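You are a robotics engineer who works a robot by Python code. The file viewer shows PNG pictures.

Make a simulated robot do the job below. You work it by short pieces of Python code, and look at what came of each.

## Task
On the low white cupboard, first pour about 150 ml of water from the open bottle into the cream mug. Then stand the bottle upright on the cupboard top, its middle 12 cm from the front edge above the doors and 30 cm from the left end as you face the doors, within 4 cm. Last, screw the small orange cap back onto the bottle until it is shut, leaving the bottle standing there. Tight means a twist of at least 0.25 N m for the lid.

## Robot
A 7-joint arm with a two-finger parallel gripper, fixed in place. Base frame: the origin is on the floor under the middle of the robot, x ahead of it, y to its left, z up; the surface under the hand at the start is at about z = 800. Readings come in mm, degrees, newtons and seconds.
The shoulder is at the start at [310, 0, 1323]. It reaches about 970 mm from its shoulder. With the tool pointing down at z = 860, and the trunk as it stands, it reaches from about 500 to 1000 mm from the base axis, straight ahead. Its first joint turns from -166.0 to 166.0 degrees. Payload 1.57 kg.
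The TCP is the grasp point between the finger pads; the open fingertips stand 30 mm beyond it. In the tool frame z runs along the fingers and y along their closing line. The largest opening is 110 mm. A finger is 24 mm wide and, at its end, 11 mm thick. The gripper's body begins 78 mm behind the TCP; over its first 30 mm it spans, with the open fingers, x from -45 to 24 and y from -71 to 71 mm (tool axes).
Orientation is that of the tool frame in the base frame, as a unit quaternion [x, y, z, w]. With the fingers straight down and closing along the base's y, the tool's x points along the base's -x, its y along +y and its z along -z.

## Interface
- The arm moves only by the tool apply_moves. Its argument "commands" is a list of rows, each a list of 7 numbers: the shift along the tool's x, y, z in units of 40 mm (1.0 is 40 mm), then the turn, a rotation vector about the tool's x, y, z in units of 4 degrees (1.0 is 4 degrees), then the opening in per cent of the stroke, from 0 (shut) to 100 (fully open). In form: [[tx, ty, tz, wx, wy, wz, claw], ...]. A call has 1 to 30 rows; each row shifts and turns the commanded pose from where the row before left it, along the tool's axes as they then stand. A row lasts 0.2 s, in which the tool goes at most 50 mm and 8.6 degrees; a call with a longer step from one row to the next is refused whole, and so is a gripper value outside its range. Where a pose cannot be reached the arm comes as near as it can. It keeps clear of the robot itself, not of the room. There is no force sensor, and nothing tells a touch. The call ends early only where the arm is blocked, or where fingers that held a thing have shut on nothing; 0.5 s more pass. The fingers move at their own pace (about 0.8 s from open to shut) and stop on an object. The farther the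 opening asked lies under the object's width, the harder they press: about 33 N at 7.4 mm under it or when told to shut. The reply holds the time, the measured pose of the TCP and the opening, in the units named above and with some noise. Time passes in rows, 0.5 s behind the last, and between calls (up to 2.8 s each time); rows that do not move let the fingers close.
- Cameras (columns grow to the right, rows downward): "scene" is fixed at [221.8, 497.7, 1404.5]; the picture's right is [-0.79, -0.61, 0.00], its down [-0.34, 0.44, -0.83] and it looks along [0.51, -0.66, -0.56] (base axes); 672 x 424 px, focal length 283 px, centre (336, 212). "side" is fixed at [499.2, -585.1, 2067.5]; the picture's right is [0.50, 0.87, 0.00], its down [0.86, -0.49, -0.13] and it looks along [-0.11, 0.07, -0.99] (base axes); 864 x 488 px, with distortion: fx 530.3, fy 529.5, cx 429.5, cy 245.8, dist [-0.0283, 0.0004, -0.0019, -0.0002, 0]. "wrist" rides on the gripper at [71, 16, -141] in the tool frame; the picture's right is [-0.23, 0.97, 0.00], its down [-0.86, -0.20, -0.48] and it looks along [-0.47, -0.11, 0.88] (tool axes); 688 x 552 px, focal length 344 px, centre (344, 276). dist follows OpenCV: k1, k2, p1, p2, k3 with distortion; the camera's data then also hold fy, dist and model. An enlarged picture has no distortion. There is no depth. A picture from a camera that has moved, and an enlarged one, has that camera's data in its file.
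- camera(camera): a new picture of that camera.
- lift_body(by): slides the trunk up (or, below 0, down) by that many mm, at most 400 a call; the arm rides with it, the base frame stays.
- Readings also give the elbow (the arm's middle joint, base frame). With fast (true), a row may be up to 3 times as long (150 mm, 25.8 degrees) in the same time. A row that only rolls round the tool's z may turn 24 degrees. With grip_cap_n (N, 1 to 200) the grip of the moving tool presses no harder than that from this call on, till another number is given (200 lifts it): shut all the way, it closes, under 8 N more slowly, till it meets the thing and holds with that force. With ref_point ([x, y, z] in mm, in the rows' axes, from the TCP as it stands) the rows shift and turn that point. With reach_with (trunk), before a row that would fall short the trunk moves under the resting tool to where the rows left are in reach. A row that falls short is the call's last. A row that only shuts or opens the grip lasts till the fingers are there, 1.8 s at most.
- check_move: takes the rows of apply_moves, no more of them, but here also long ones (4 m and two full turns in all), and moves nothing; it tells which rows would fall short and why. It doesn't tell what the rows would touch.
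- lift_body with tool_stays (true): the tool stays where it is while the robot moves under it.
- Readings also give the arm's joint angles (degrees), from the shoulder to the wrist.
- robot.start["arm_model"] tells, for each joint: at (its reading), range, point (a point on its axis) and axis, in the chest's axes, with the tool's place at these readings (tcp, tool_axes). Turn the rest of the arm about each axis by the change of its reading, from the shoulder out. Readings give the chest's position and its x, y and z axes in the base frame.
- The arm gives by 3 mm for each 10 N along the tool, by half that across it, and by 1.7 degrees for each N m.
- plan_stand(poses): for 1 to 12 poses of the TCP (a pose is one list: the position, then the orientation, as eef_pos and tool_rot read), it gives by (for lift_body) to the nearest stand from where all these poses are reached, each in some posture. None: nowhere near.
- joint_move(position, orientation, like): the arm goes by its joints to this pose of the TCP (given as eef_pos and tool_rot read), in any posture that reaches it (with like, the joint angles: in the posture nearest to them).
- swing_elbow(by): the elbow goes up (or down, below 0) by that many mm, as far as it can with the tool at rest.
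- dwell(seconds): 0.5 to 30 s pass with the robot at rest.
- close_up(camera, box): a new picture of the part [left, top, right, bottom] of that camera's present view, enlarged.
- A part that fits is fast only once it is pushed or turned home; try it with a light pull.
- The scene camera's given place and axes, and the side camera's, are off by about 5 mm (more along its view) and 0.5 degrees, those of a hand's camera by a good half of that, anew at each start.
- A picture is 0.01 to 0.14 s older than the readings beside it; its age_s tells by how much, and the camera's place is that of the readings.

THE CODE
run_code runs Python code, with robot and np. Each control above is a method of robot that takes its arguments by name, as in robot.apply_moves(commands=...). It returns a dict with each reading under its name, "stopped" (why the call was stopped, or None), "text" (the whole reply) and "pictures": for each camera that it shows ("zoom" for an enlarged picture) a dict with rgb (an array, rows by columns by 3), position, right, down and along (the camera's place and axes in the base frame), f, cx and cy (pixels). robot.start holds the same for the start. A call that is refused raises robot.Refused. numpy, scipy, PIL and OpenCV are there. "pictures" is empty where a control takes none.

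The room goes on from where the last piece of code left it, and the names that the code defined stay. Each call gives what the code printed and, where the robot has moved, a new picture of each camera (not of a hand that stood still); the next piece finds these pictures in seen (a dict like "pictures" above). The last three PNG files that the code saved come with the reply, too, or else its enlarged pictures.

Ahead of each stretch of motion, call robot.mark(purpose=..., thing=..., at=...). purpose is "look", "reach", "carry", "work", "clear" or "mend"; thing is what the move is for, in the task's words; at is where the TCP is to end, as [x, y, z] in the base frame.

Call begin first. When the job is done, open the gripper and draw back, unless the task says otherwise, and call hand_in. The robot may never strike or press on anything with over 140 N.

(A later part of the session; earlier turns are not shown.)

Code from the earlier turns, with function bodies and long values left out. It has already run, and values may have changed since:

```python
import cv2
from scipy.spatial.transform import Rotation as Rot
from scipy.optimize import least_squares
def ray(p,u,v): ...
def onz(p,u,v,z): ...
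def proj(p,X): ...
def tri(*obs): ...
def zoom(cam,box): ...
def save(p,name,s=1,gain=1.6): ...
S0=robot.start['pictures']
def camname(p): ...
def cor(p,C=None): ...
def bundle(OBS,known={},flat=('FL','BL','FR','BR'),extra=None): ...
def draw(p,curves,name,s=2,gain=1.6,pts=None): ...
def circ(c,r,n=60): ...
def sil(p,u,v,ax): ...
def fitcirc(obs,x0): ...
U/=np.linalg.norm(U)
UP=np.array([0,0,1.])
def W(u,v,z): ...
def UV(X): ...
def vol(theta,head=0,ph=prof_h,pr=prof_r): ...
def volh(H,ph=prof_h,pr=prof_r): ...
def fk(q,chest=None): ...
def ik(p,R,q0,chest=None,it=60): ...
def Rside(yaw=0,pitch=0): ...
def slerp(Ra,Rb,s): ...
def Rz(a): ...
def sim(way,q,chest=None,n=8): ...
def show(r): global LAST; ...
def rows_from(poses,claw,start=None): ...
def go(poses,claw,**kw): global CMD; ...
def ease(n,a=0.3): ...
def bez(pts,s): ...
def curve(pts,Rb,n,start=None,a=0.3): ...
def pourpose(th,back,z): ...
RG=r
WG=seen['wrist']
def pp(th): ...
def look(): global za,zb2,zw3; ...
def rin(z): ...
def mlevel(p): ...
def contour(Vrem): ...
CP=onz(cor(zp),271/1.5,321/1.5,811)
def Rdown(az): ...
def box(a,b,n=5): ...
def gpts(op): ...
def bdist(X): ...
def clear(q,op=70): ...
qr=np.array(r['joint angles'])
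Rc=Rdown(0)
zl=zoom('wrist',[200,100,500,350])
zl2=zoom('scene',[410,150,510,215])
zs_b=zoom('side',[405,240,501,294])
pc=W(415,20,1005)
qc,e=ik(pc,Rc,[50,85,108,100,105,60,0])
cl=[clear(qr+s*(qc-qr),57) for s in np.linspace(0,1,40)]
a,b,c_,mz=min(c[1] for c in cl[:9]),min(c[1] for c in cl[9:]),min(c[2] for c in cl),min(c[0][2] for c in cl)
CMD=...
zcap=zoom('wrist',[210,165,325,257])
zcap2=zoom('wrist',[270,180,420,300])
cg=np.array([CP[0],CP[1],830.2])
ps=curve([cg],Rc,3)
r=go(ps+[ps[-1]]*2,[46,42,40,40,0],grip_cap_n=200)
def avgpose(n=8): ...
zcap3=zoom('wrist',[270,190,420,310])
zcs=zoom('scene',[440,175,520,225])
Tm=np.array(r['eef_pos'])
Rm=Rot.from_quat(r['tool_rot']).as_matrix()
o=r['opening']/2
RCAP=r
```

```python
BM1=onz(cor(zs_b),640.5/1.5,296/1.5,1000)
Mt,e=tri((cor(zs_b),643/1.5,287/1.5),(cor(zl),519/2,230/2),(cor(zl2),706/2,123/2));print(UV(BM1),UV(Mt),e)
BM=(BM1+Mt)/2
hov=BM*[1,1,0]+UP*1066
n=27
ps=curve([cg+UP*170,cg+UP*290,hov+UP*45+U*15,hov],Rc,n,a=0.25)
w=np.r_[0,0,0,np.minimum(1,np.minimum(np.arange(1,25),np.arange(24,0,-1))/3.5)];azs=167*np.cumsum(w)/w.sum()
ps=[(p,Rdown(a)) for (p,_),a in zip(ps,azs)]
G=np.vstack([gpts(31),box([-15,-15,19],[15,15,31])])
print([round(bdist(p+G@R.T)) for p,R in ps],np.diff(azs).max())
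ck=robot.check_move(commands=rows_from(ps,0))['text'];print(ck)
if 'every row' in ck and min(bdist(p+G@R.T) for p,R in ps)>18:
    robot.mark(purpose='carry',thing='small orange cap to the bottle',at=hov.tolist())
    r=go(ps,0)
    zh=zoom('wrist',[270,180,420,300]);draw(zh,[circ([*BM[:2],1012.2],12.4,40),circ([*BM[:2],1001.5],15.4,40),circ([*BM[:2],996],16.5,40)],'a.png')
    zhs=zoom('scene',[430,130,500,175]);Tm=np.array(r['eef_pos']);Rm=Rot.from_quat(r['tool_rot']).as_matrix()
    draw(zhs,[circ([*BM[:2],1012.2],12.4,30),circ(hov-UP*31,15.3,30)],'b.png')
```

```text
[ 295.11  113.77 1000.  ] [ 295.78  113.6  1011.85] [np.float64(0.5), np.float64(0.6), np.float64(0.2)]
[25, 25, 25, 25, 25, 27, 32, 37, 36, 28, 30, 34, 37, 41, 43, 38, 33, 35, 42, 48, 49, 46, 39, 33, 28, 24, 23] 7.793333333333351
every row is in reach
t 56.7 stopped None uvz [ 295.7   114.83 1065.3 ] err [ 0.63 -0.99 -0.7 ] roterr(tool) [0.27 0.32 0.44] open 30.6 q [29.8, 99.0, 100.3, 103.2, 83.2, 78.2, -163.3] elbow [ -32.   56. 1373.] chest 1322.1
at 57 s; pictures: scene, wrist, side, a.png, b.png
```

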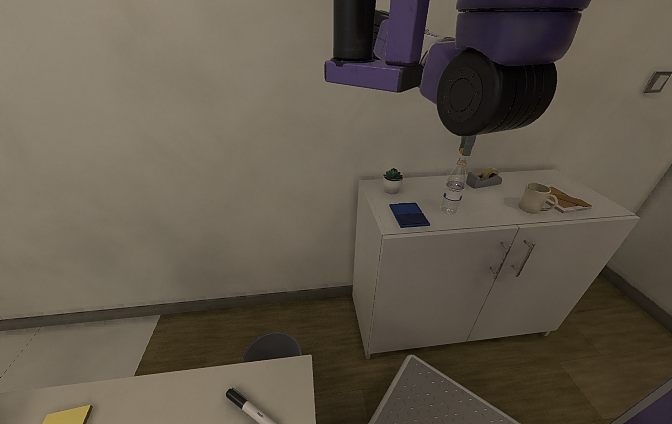

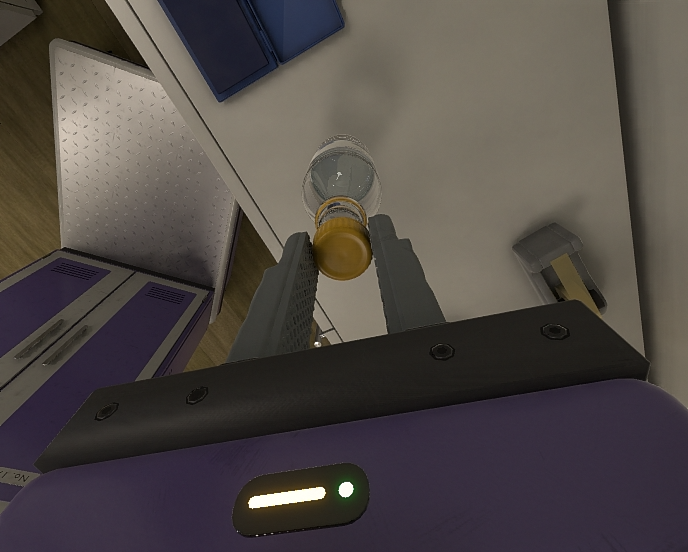

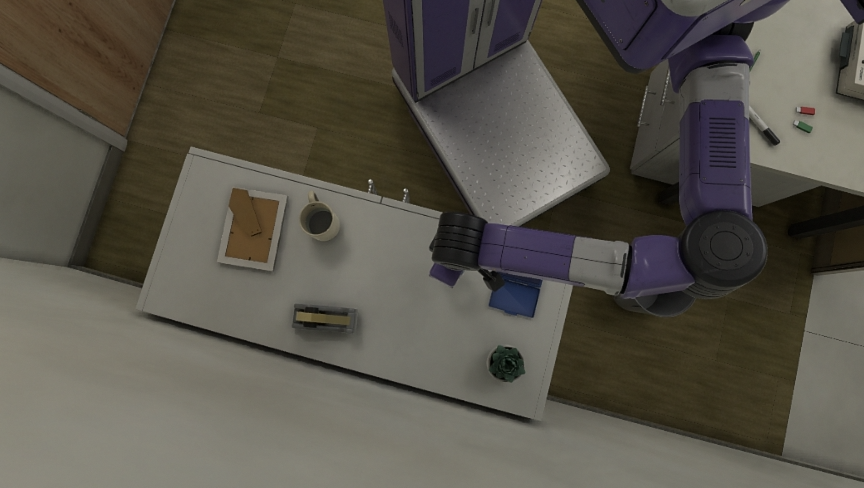

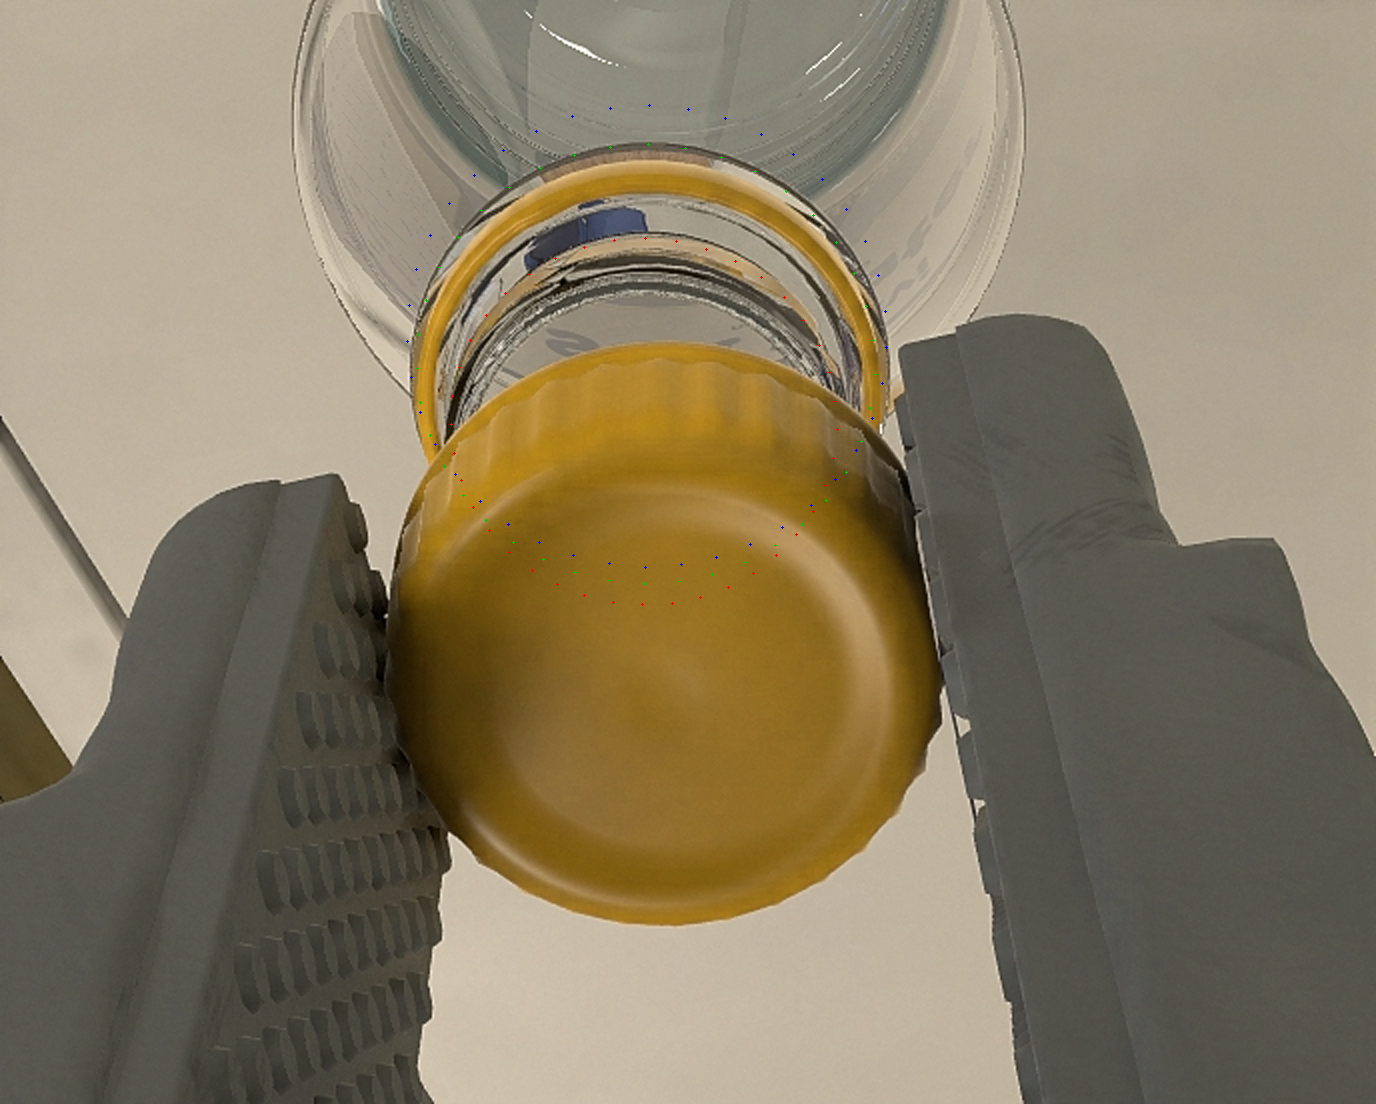

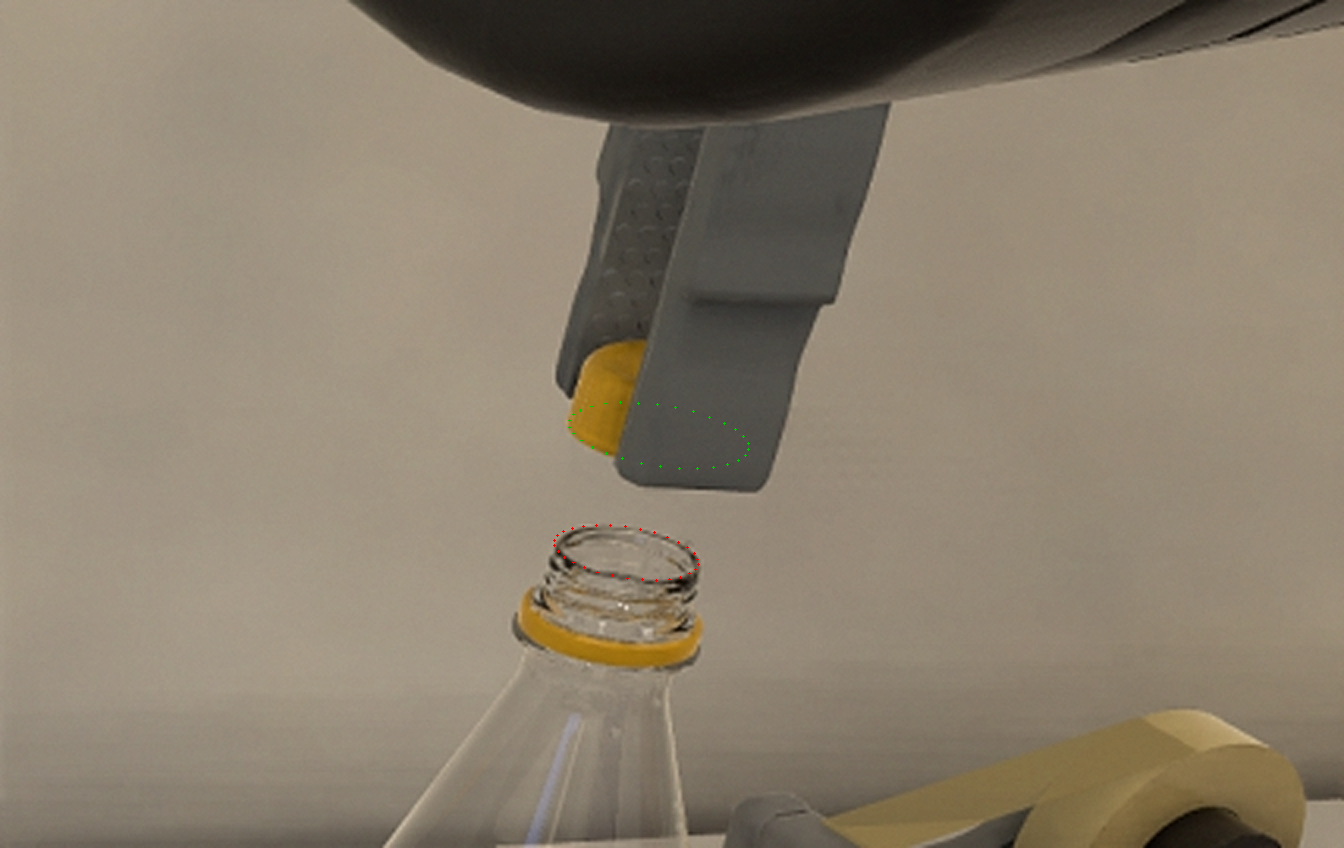

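```python
Tm=np.array(r['eef_pos']);Rm=Rot.from_quat(r['tool_rot']).as_matrix()
def camtool(p,rr):
    Tm=np.array(rr['eef_pos']);Rm=Rot.from_quat(rr['tool_rot']).as_matrix()
    return np.r_[Rm.T@(p['position']-Tm),Rm.T@p['right'],Rm.T@p['down'],Rm.T@p['along']]
cts=np.array([camtool(zh,r),camtool(zcap3,RCAP),camtool(S0['wrist'],robot.start),camtool(WG,RG)]);print(np.array2string(cts,precision=3))
CT=np.median(cts,0)
def atcmd(p,pose=None):
    t,R=pose or CMD;q=dict(p);q['position']=t+R@CT[:3];q['right']=R@CT[3:6];q['down']=R@CT[6:9];q['along']=R@CT[9:];return q
zhc=atcmd(zh)
def fitc(p,pts,z,s=2):
    X=np.array([onz(cor(p),u/s,v/s,z)[:2] for u,v in pts])
    f=least_squares(lambda x:np.linalg.norm(X-x[:2],axis=1)-x[2],[*X.mean(0),15]);return CMD[1].T@(np.r_[f.x[:2],z]-CMD[0]),f.x[2].round(2),np.abs(f.fun).max().round(2)
print('cap bottom',fitc(zhc,[(440,452),(500,392),(580,353),(660,342),(740,352),(820,388),(880,437)],1035))
print('cap top',fitc(zhc,[(386,690),(412,782),(478,861),(575,912),(672,925),(777,904),(865,850),(925,768),(941,715)],1046))
print('flange',fitc(zhc,[(411,380),(425,300),(480,211),(560,160),(650,143),(740,160),(820,211),(873,290),(890,370)],996.2))
print('ring top',fitc(zhc,[(421,400),(883,400),(650,176),(490,240),(812,240)],1001.5))
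draw(zhc,[circ([*BM[:2],1012.2],12.4,40),circ([*BM[:2],1001.5],15.4,40),circ([*BM[:2],996.2],16.5,40),circ([*BM[:2],1035],15.3,40),circ([*BM[:2],1046],15.3,40)],'a.png')
```

```text
[[  70.325   16.887 -141.097   -0.224    0.975   -0.      -0.854   -0.196   -0.481   -0.469   -0.108    0.877]
 [  71.377   15.861 -141.415   -0.227    0.974   -0.001   -0.855   -0.2     -0.478   -0.466   -0.108    0.878]
 [  71.921   16.2   -139.444   -0.226    0.974    0.      -0.856   -0.199   -0.477   -0.464   -0.108    0.879]
 [  71.542   16.586 -140.784   -0.227    0.974   -0.003   -0.856   -0.201   -0.477   -0.465   -0.106    0.879]]
cap bottom (array([-1.11, -0.59, 31.  ]), np.float64(15.9), np.float64(0.07))
cap top (array([-1.  , -0.55, 20.  ]), np.float64(15.5), np.float64(0.04))
flange (array([-0.93, -1.56, 69.8 ]), np.float64(16.52), np.float64(0.09))
ring top (array([-0.81, -1.43, 64.5 ]), np.float64(15.61), np.float64(0.06))
at 57 s; pictures: a.png
```

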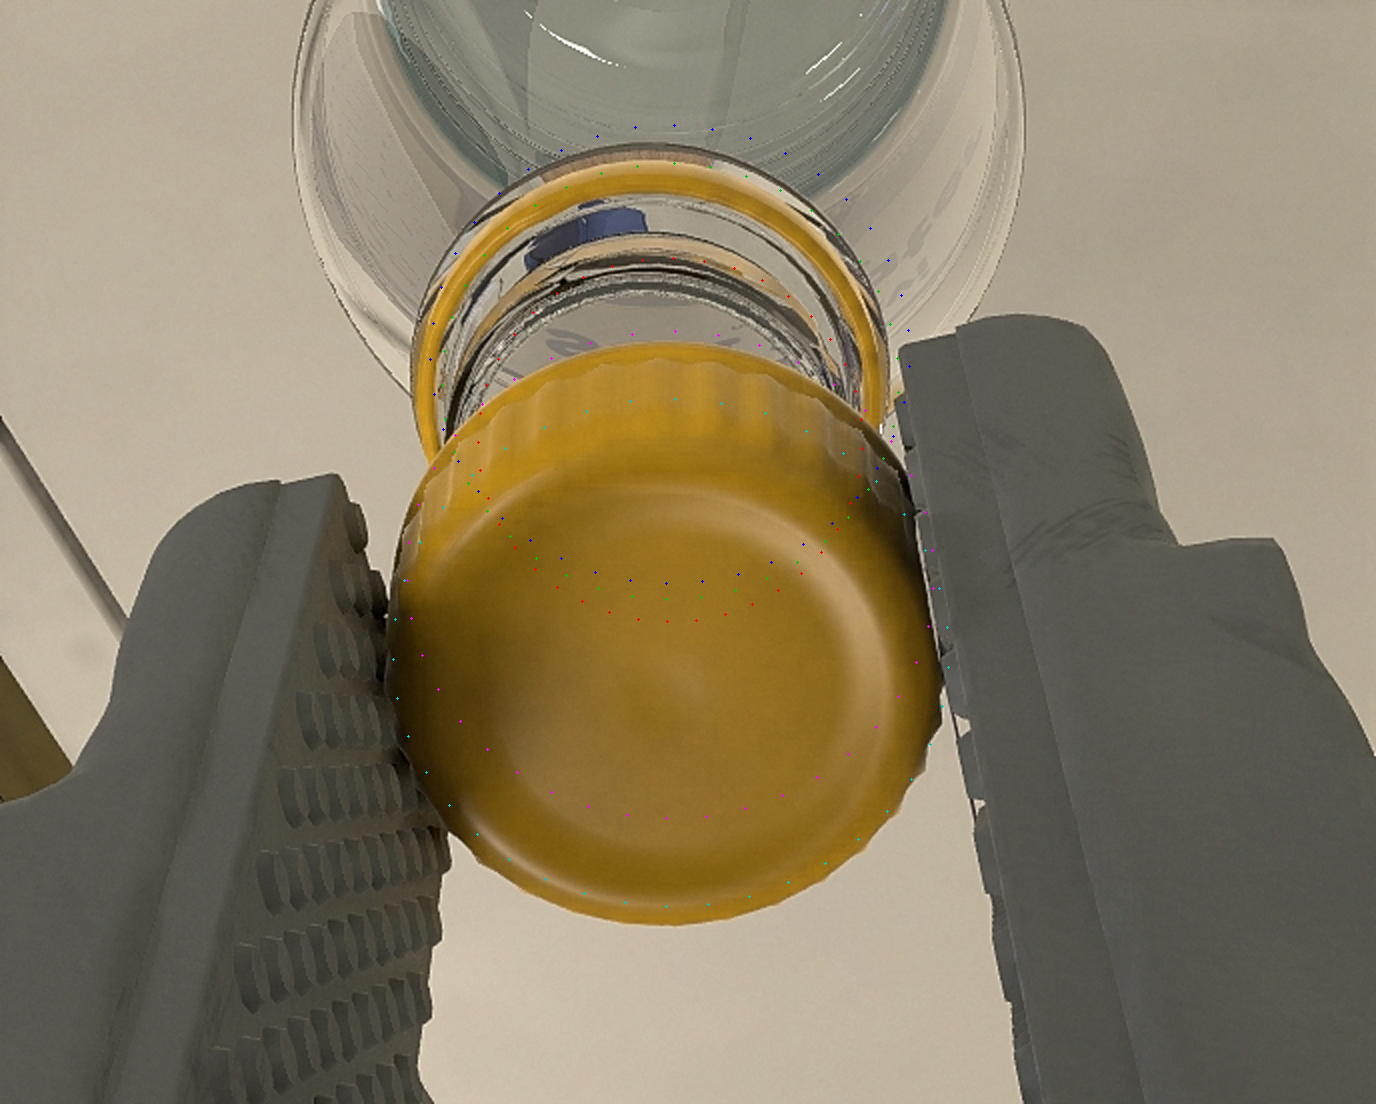

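```python
CO=np.array([-0.5,0,0])
AX=(CMD[0]+CMD[1]@(CO+[0.1,-0.8,0]))*[1,1,0]
def cp(az,z): R=Rdown(az);return (AX+UP*z-R@CO,R)
robot.mark(purpose='carry',thing='small orange cap onto the bottle',at=cp(167,1035)[0].tolist())
r=go([cp(167,z) for z in (1061,1054,1048,1044,1041,1038.5,1036.5,1035)],0)
def look2():
    global zh,zhs,zbd
    zh=zoom('wrist',[270,180,420,300]);save(zh,'a.png',1.5)
    zhs=zoom('scene',[430,135,500,180]);draw(zhs,[circ([*BM[:2],1001.5],15.4,30)],'b.png')
    zbd=zoom('scene',[400,150,510,220]);draw(zbd,[circ([*BM[:2],911],32,30)],'c.png',1.5)
    print('cam dev',zh['position']-atcmd(zh)['position'])
look2()
```

```text
t 58.5 stopped None uvz [ 294.43  113.98 1035.9 ] err [ 1.27 -0.22  0.9 ] roterr(tool) [-0.17  0.19 -0.03] open 30.6 q [30.2, 96.9, 102.8, 103.4, 86.3, 76.1, -164.7] elbow [ -33.   59. 1360.] chest 1322.3
cam dev [-0.77 -1.34  1.66]
at 59 s; pictures: scene, wrist, side, a.png, b.png, c.png
```

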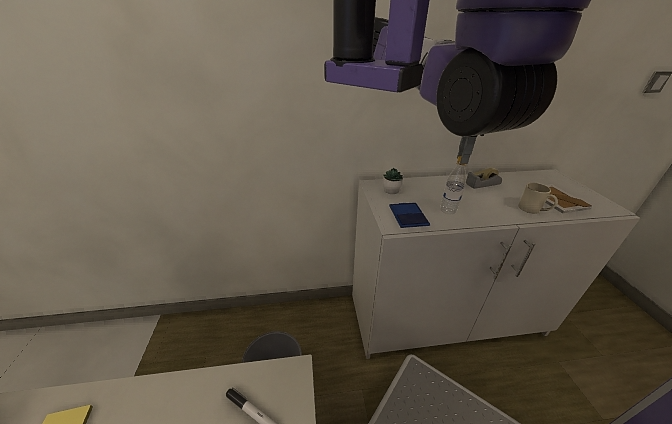

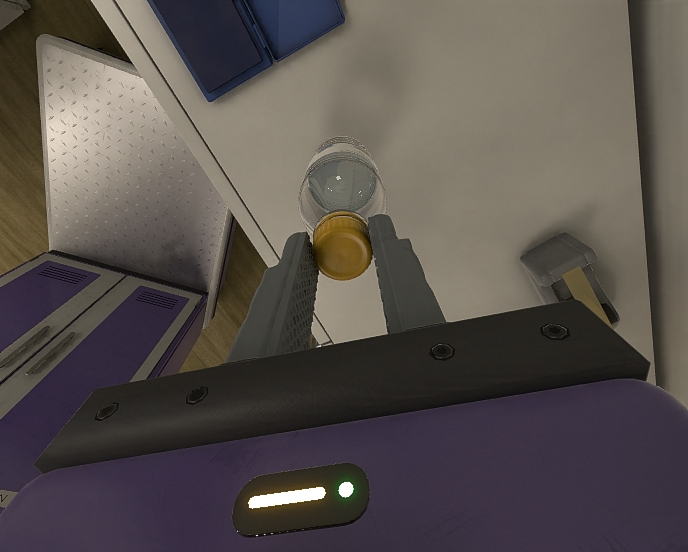

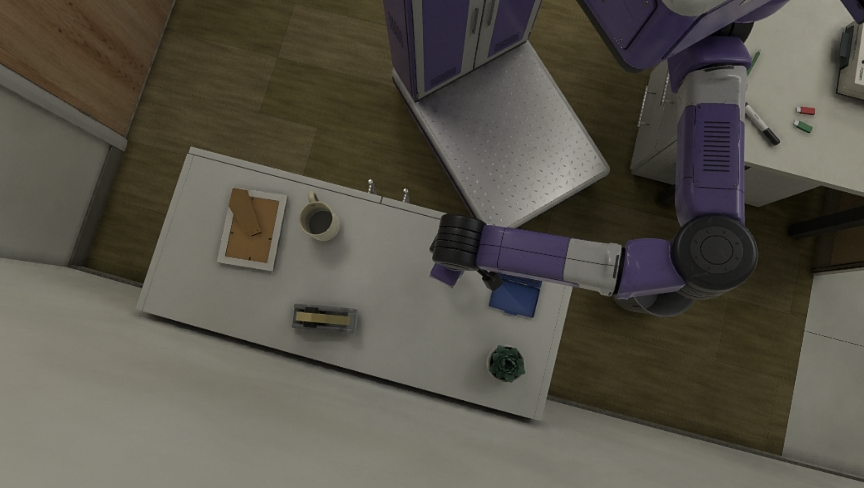

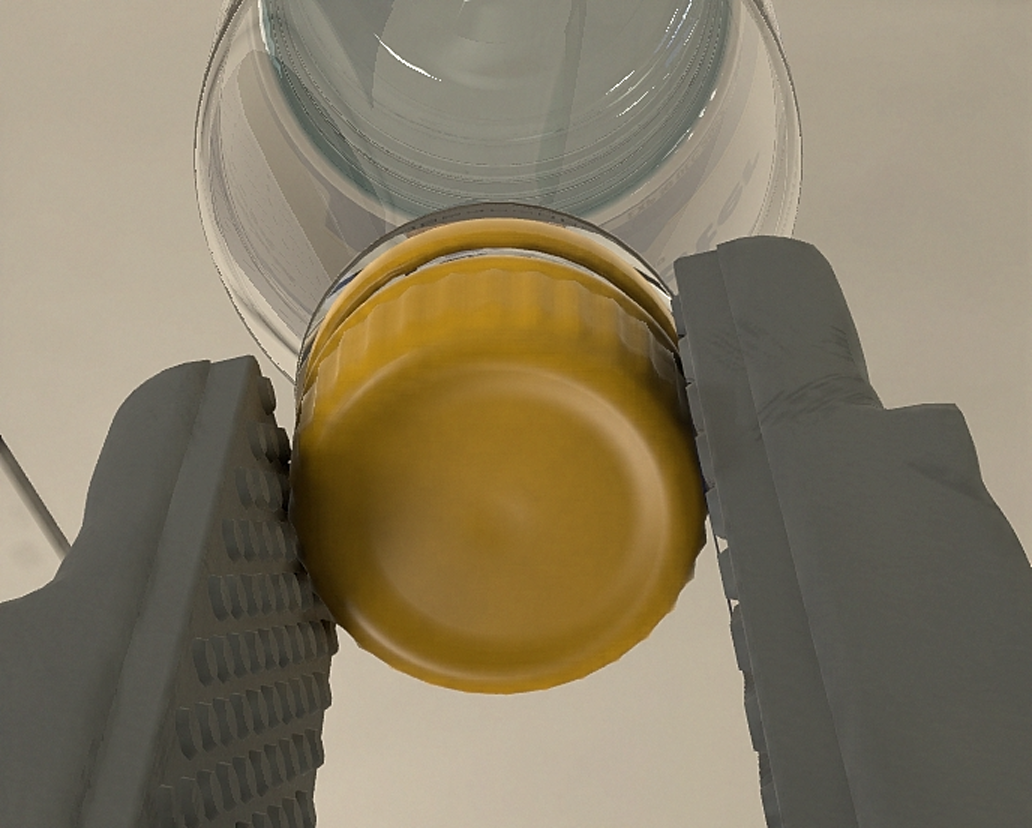

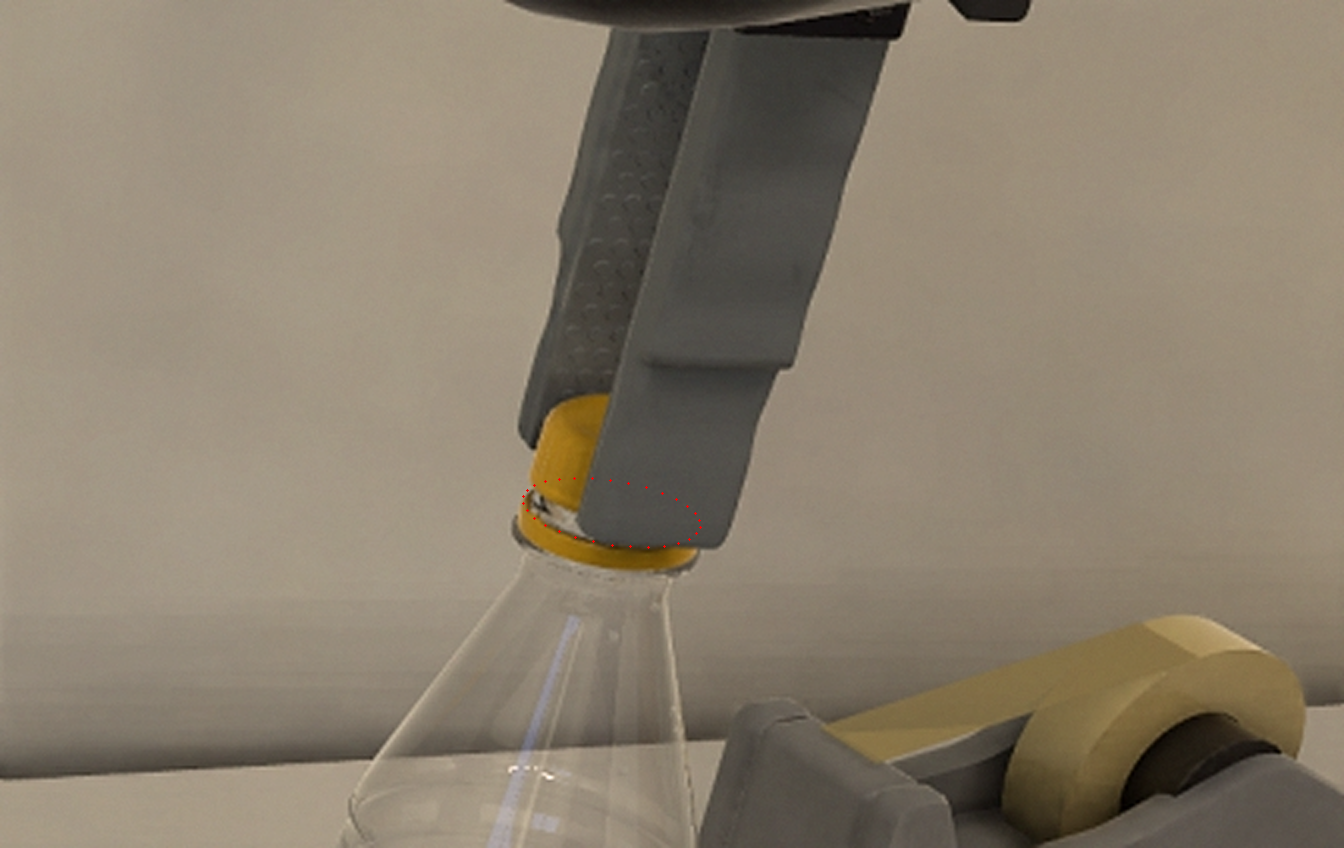

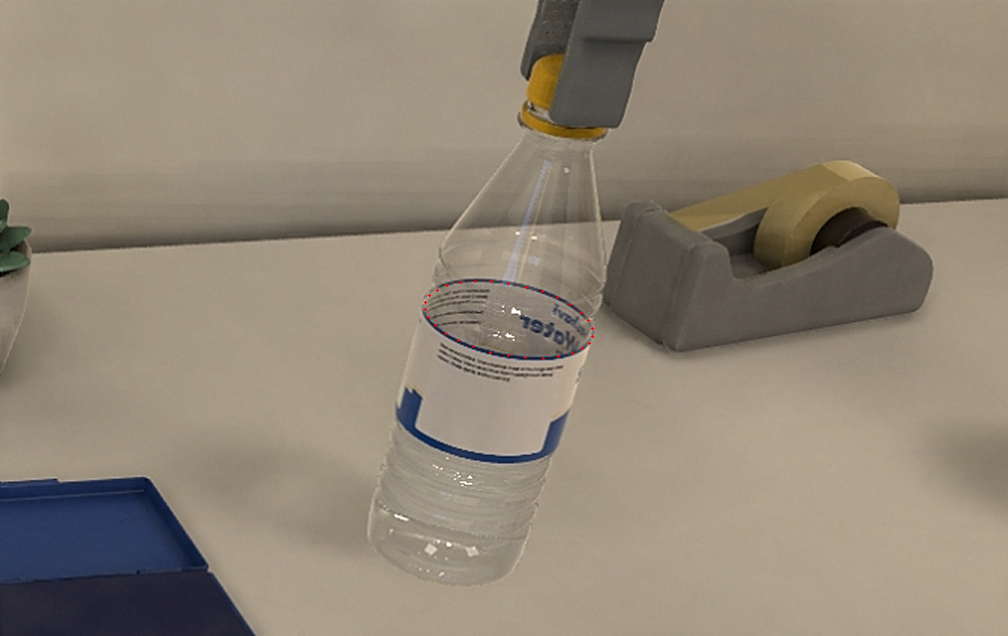

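```python
robot.mark(purpose='work',thing='screw the small orange cap onto the bottle',at=cp(-33,1029.5)[0].tolist())
n=25;az=np.linspace(167,-33,n+1)[1:];zz=np.interp(np.arange(1,n+1),[0,3,n],[1035,1033,1029.5])
r=go([cp(a,z) for a,z in zip(az,zz)],0)
look2()
```

```text
t 63.9 stopped None uvz [ 295.77  113.06 1034.4 ] err [ 0.58 -0.15  4.9 ] roterr(tool) [ 0.28 -0.43 -0.16] open 30.6 q [30.1, 94.7, 101.1, 103.2, 88.3, 78.3, 35.1] elbow [ -32.   58. 1347.] chest 1322.3
cam dev [ 0.09 -1.57  5.36]
at 64 s; pictures: scene, wrist, side, a.png, b.png, c.png
```

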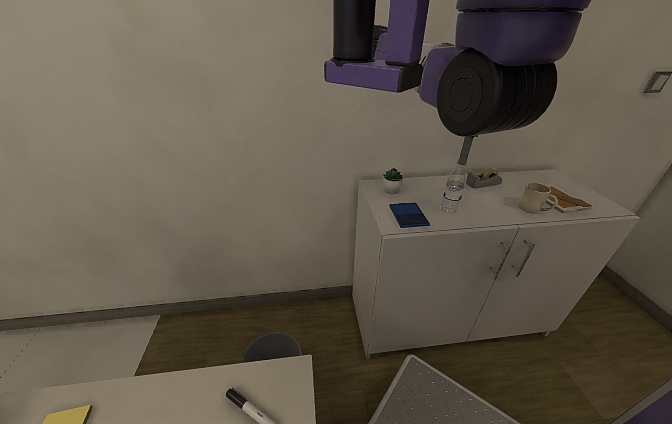

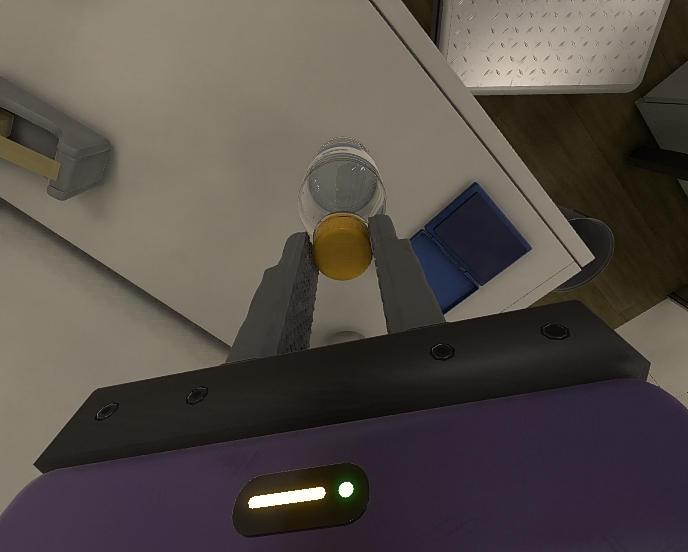

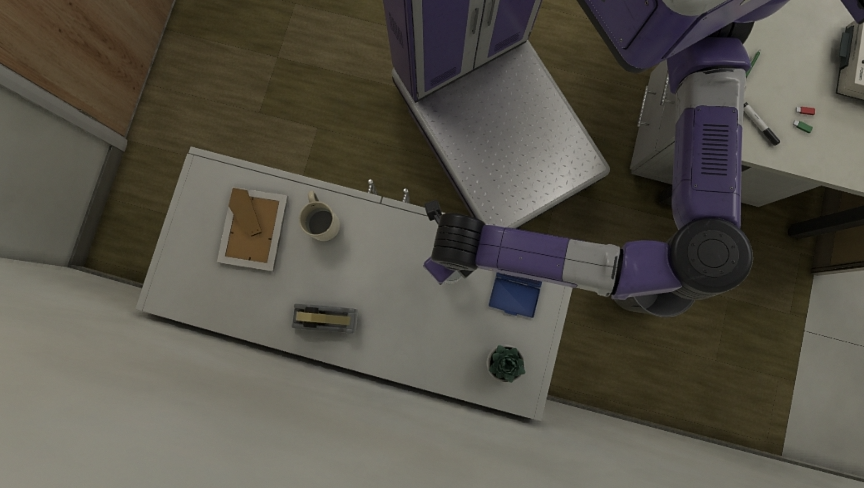

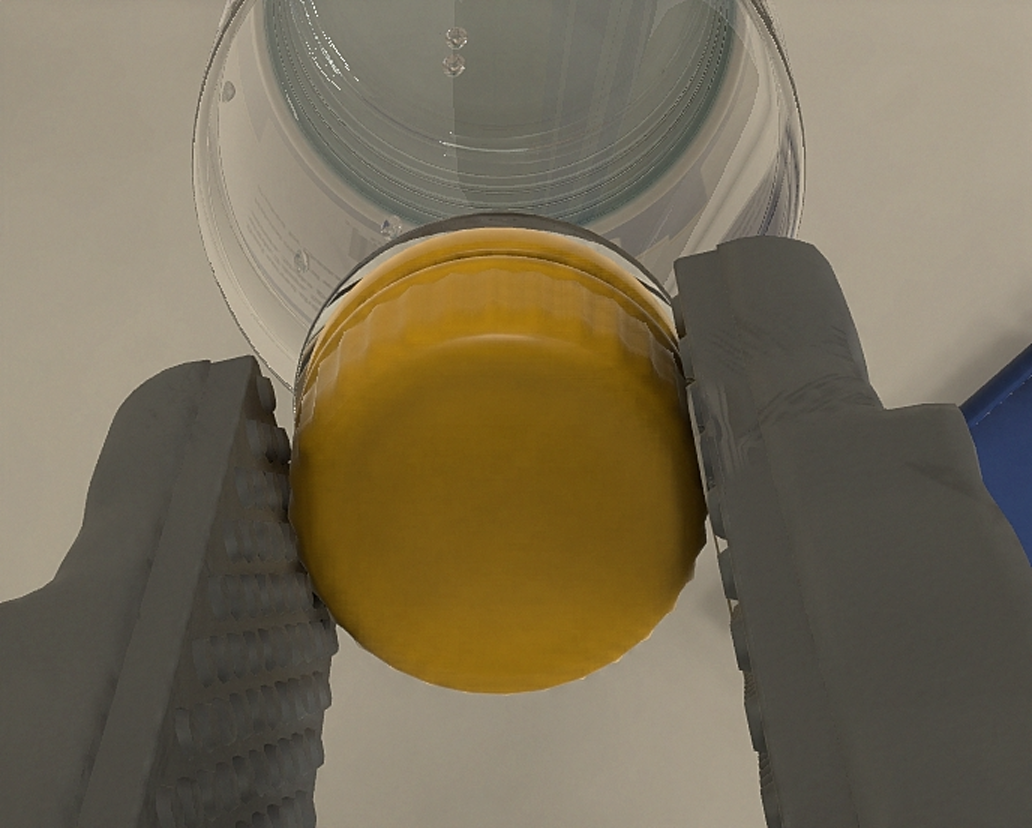

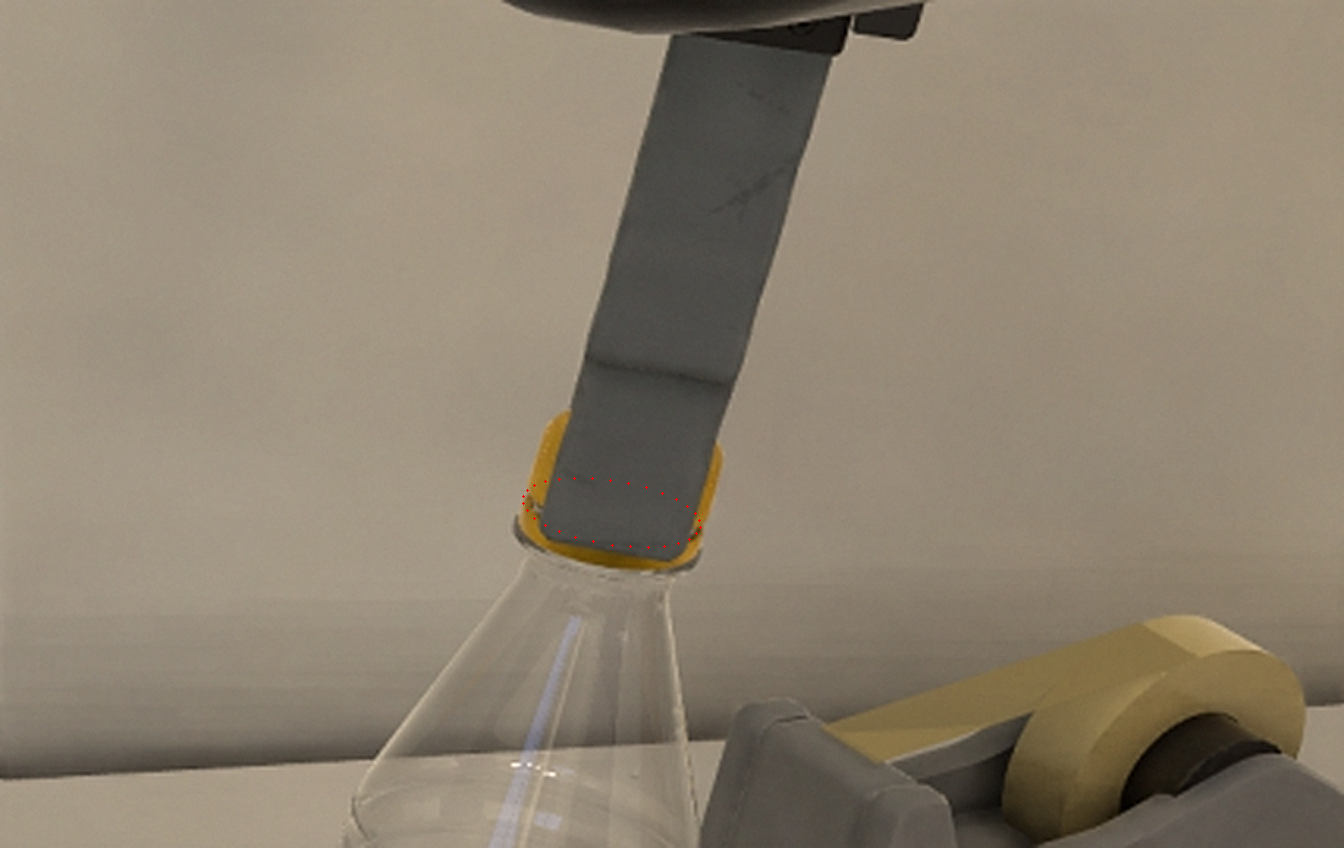

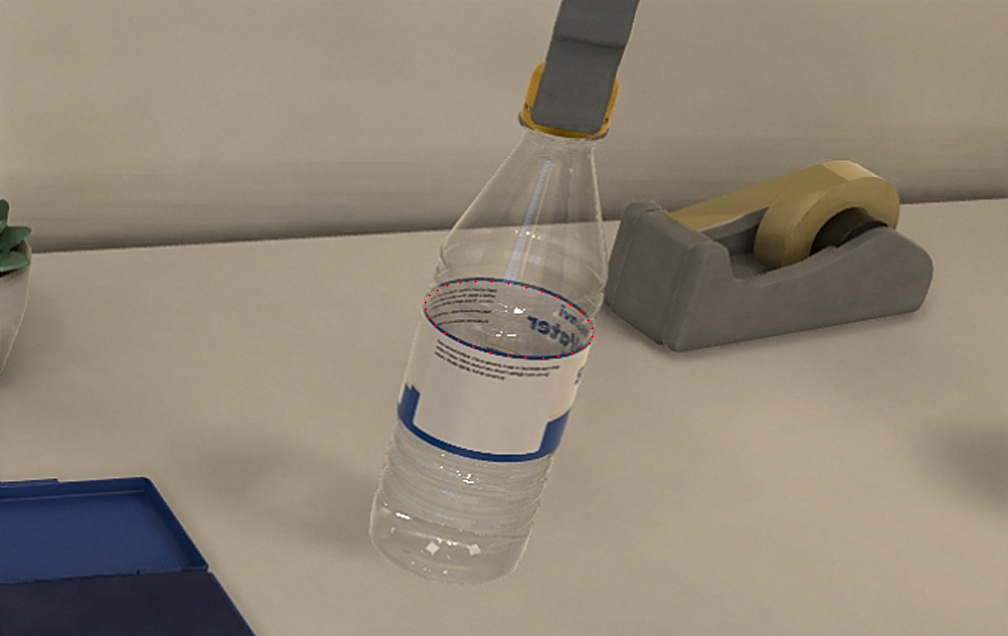

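```python
def unwrap(p):
    pc=cor(p);a0=np.arctan2(pc['position'][1]-BM[1],pc['position'][0]-BM[0]);an=a0+np.radians(np.arange(-70,70.1,0.5));zs=np.arange(912,860,-0.3)
    X=np.array([[BM[0]+32*np.cos(a),BM[1]+32*np.sin(a),z] for z in zs for a in an]);uv=(proj(pc,X)-0.5).astype(np.float32).reshape(len(zs),-1,2)
    return cv2.remap(p['rgb'],uv[...,0],uv[...,1],cv2.INTER_LINEAR)
LB=[unwrap(zbd)]
robot.mark(purpose='work',thing='screw the small orange cap onto the bottle',at=cp(-165,1025)[0].tolist())
n=17;az=np.linspace(-33,-165,n+1)[1:];zz=np.interp(np.arange(1,n+1),[0,8,n],[1029.5,1026,1025])
r=go([cp(a,z) for a,z in zip(az,zz)],0)
look2();LB.append(unwrap(zbd));save(np.vstack(LB),'c.png',2)
```

```text
t 67.6 stopped None uvz [ 295.91  114.47 1033.8 ] err [ 0.74 -1.79  8.8 ] roterr(tool) [-0.14 -0.21 -0.39] open 30.6 q [29.8, 94.1, 100.7, 103.2, 88.6, 78.5, 167.0] elbow [ -34.   60. 1344.] chest 1321.5
cam dev [-0.97 -1.79  8.96]
at 68 s; pictures: scene, wrist, side, a.png, b.png, c.png
```

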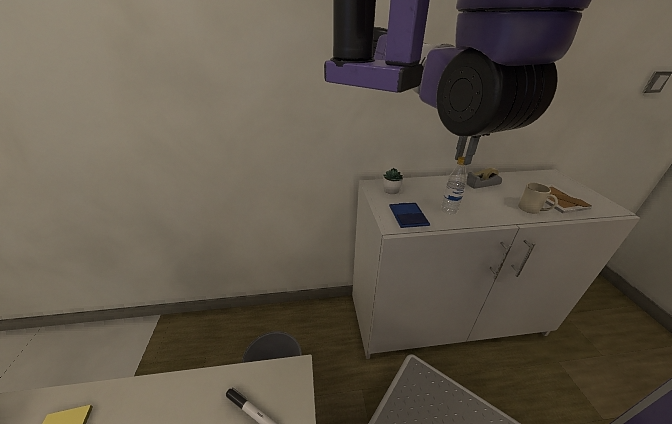

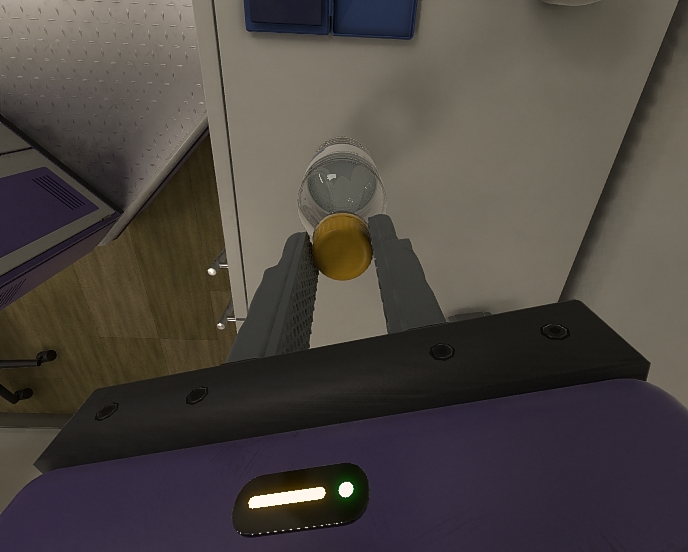

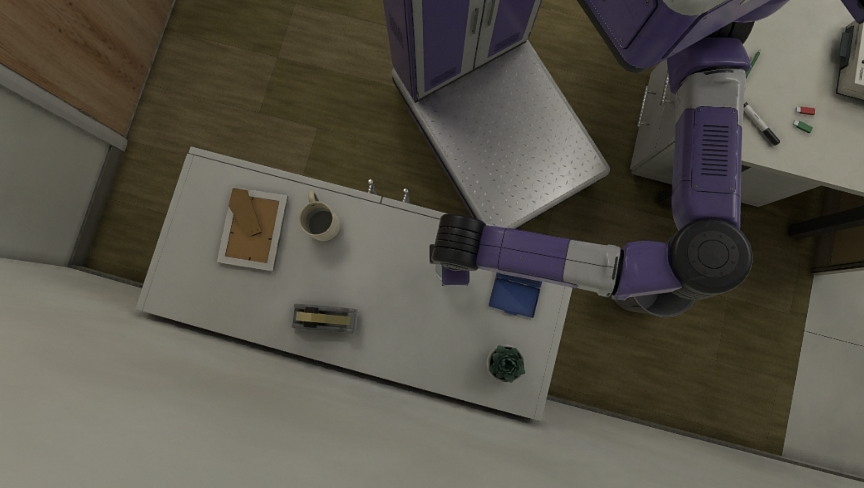

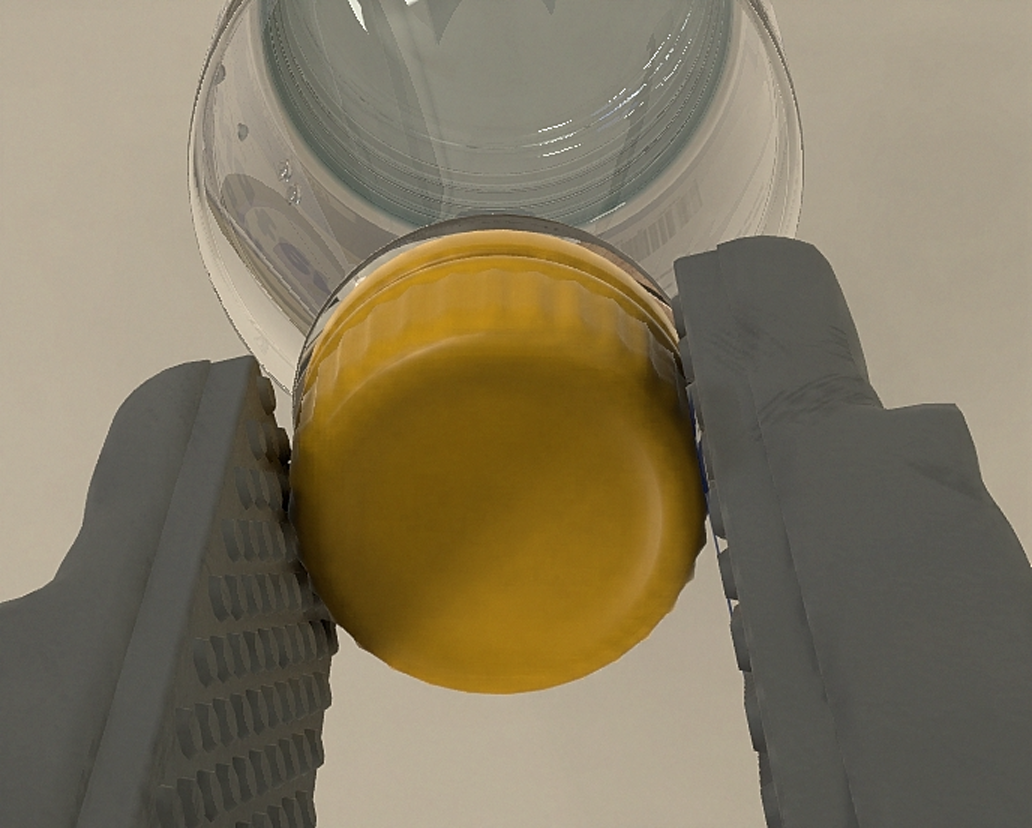

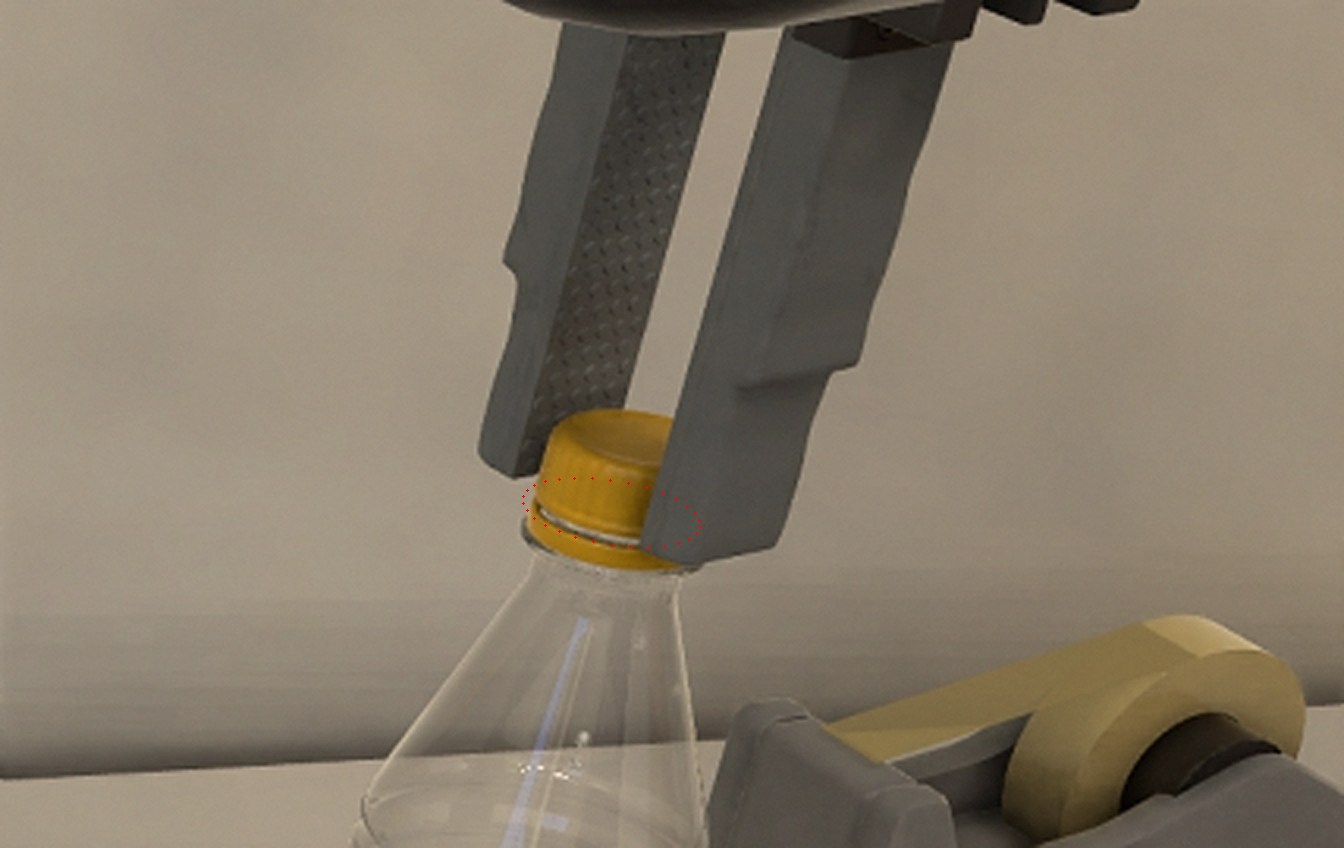

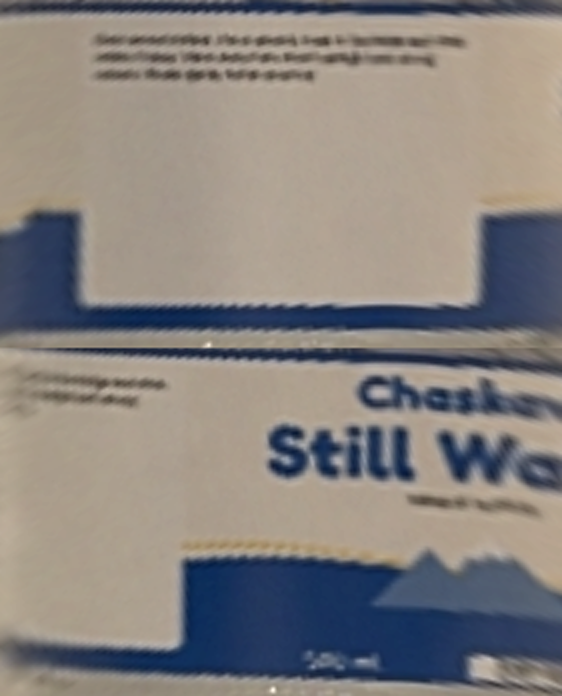

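```python
BX=[[0,110,220,420],[200,0,460,110],[480,0,688,300]]
def snap(): return [robot.camera(camera='wrist')['pictures']['wrist']]+[zoom('wrist',b) for b in BX]
SA=snap();RA=r
robot.mark(purpose='work',thing='new grip on the small orange cap to tighten it',at=cp(-165,1033.8)[0].tolist())
r=go([cp(-165,z) for z in (1029.5,1033.8,1033.8,1033.8)],[0,0,0,42])
SB=snap()
def relpose(SA,SB,pose):
    X=[];D=[]
    for a,b in zip(SA,SB):
        ga,gb=[cv2.cvtColor(np.clip(p['rgb']*1.8,0,255).astype(np.uint8),cv2.COLOR_RGB2GRAY) for p in (a,b)]
        pts=cv2.goodFeaturesToTrack(cv2.GaussianBlur(ga,(0,0),1.2),120,0.04,8)
        if pts is None: continue
        p2,st,_=cv2.calcOpticalFlowPyrLK(ga,gb,pts,None,winSize=(21,21));p3,_,_=cv2.calcOpticalFlowPyrLK(gb,ga,p2,None,winSize=(21,21))
        pa=cor(atcmd(a,pose))
        for u,w,u3,s in zip(pts[:,0],p2[:,0],p3[:,0],st[:,0]):
            fu=((u-[a['cx'],a['cy']])/a['f']*343.5+[344,276])
            if not s or np.linalg.norm(u-u3)>0.3 or fu[1]>395-0.18*fu[0] or (245<fu[0]<460 and fu[1]>120): continue
            o,d=ray(pa,*u);x=o+d*(805-o[2])/d[2]
            if UV(x)[1]<-25:
                x=o+d*((750 if UV(x)[1]>-70 and fu[0]>195 else 250)-o[2])/d[2]
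            X.append(x);D.append(ray(pa,*w)[1])
    X=np.array(X);D=np.array(D);o=pa['position'];t=pose[0]
    def res(x):
        Rr=Rot.from_rotvec(np.radians(x[3:])).as_matrix();o2=t+x[:3]+Rr@(o-t);e=X-o2;e/=np.linalg.norm(e,axis=1)[:,None]
        return np.r_[(np.cross(e,D@Rr.T)*343/0.15).ravel(),x[:3]/1.0]
    s=least_squares(res,np.zeros(6),loss='soft_l1');return len(X),s.x,np.sqrt(np.diag(np.linalg.inv(s.jac.T@s.jac))),np.median(abs(s.fun))
print(relpose(SA,SB,CMD))
MA,MB=[np.stack([p[0]['right'],p[0]['down'],p[0]['along']],1) for p in (SA,SB)]
print('by camera data',np.degrees(Rot.from_matrix(MB@MA.T).as_rotvec()),SB[0]['position']-SA[0]['position'])
look2();LB.append(unwrap(zbd));save(np.vstack(LB[-2:]),'c.png',2)
```

```text
t 68.6 stopped None uvz [ 295.27  112.85 1032.3 ] err [ 0.04 -0.19 -1.5 ] roterr(tool) [ 0.21 -0.14  0.13] open 46.7 q [29.6, 94.0, 100.7, 103.3, 88.3, 78.5, 167.6] elbow [ -37.   60. 1344.] chest 1322.5
(51, array([ 0.8 ,  1.36, -0.45,  0.26,  0.38, -0.46]), array([0.07, 0.1 , 0.24, 0.02, 0.01, 0.02]), np.float64(0.2860989407667637))
by camera data [ 0.37  0.42 -0.37] [ 1.4  0.1 -1.5]
cam dev [ 0.43 -1.69 -1.34]
at 69 s; pictures: scene, wrist, side, a.png, b.png, c.png
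```

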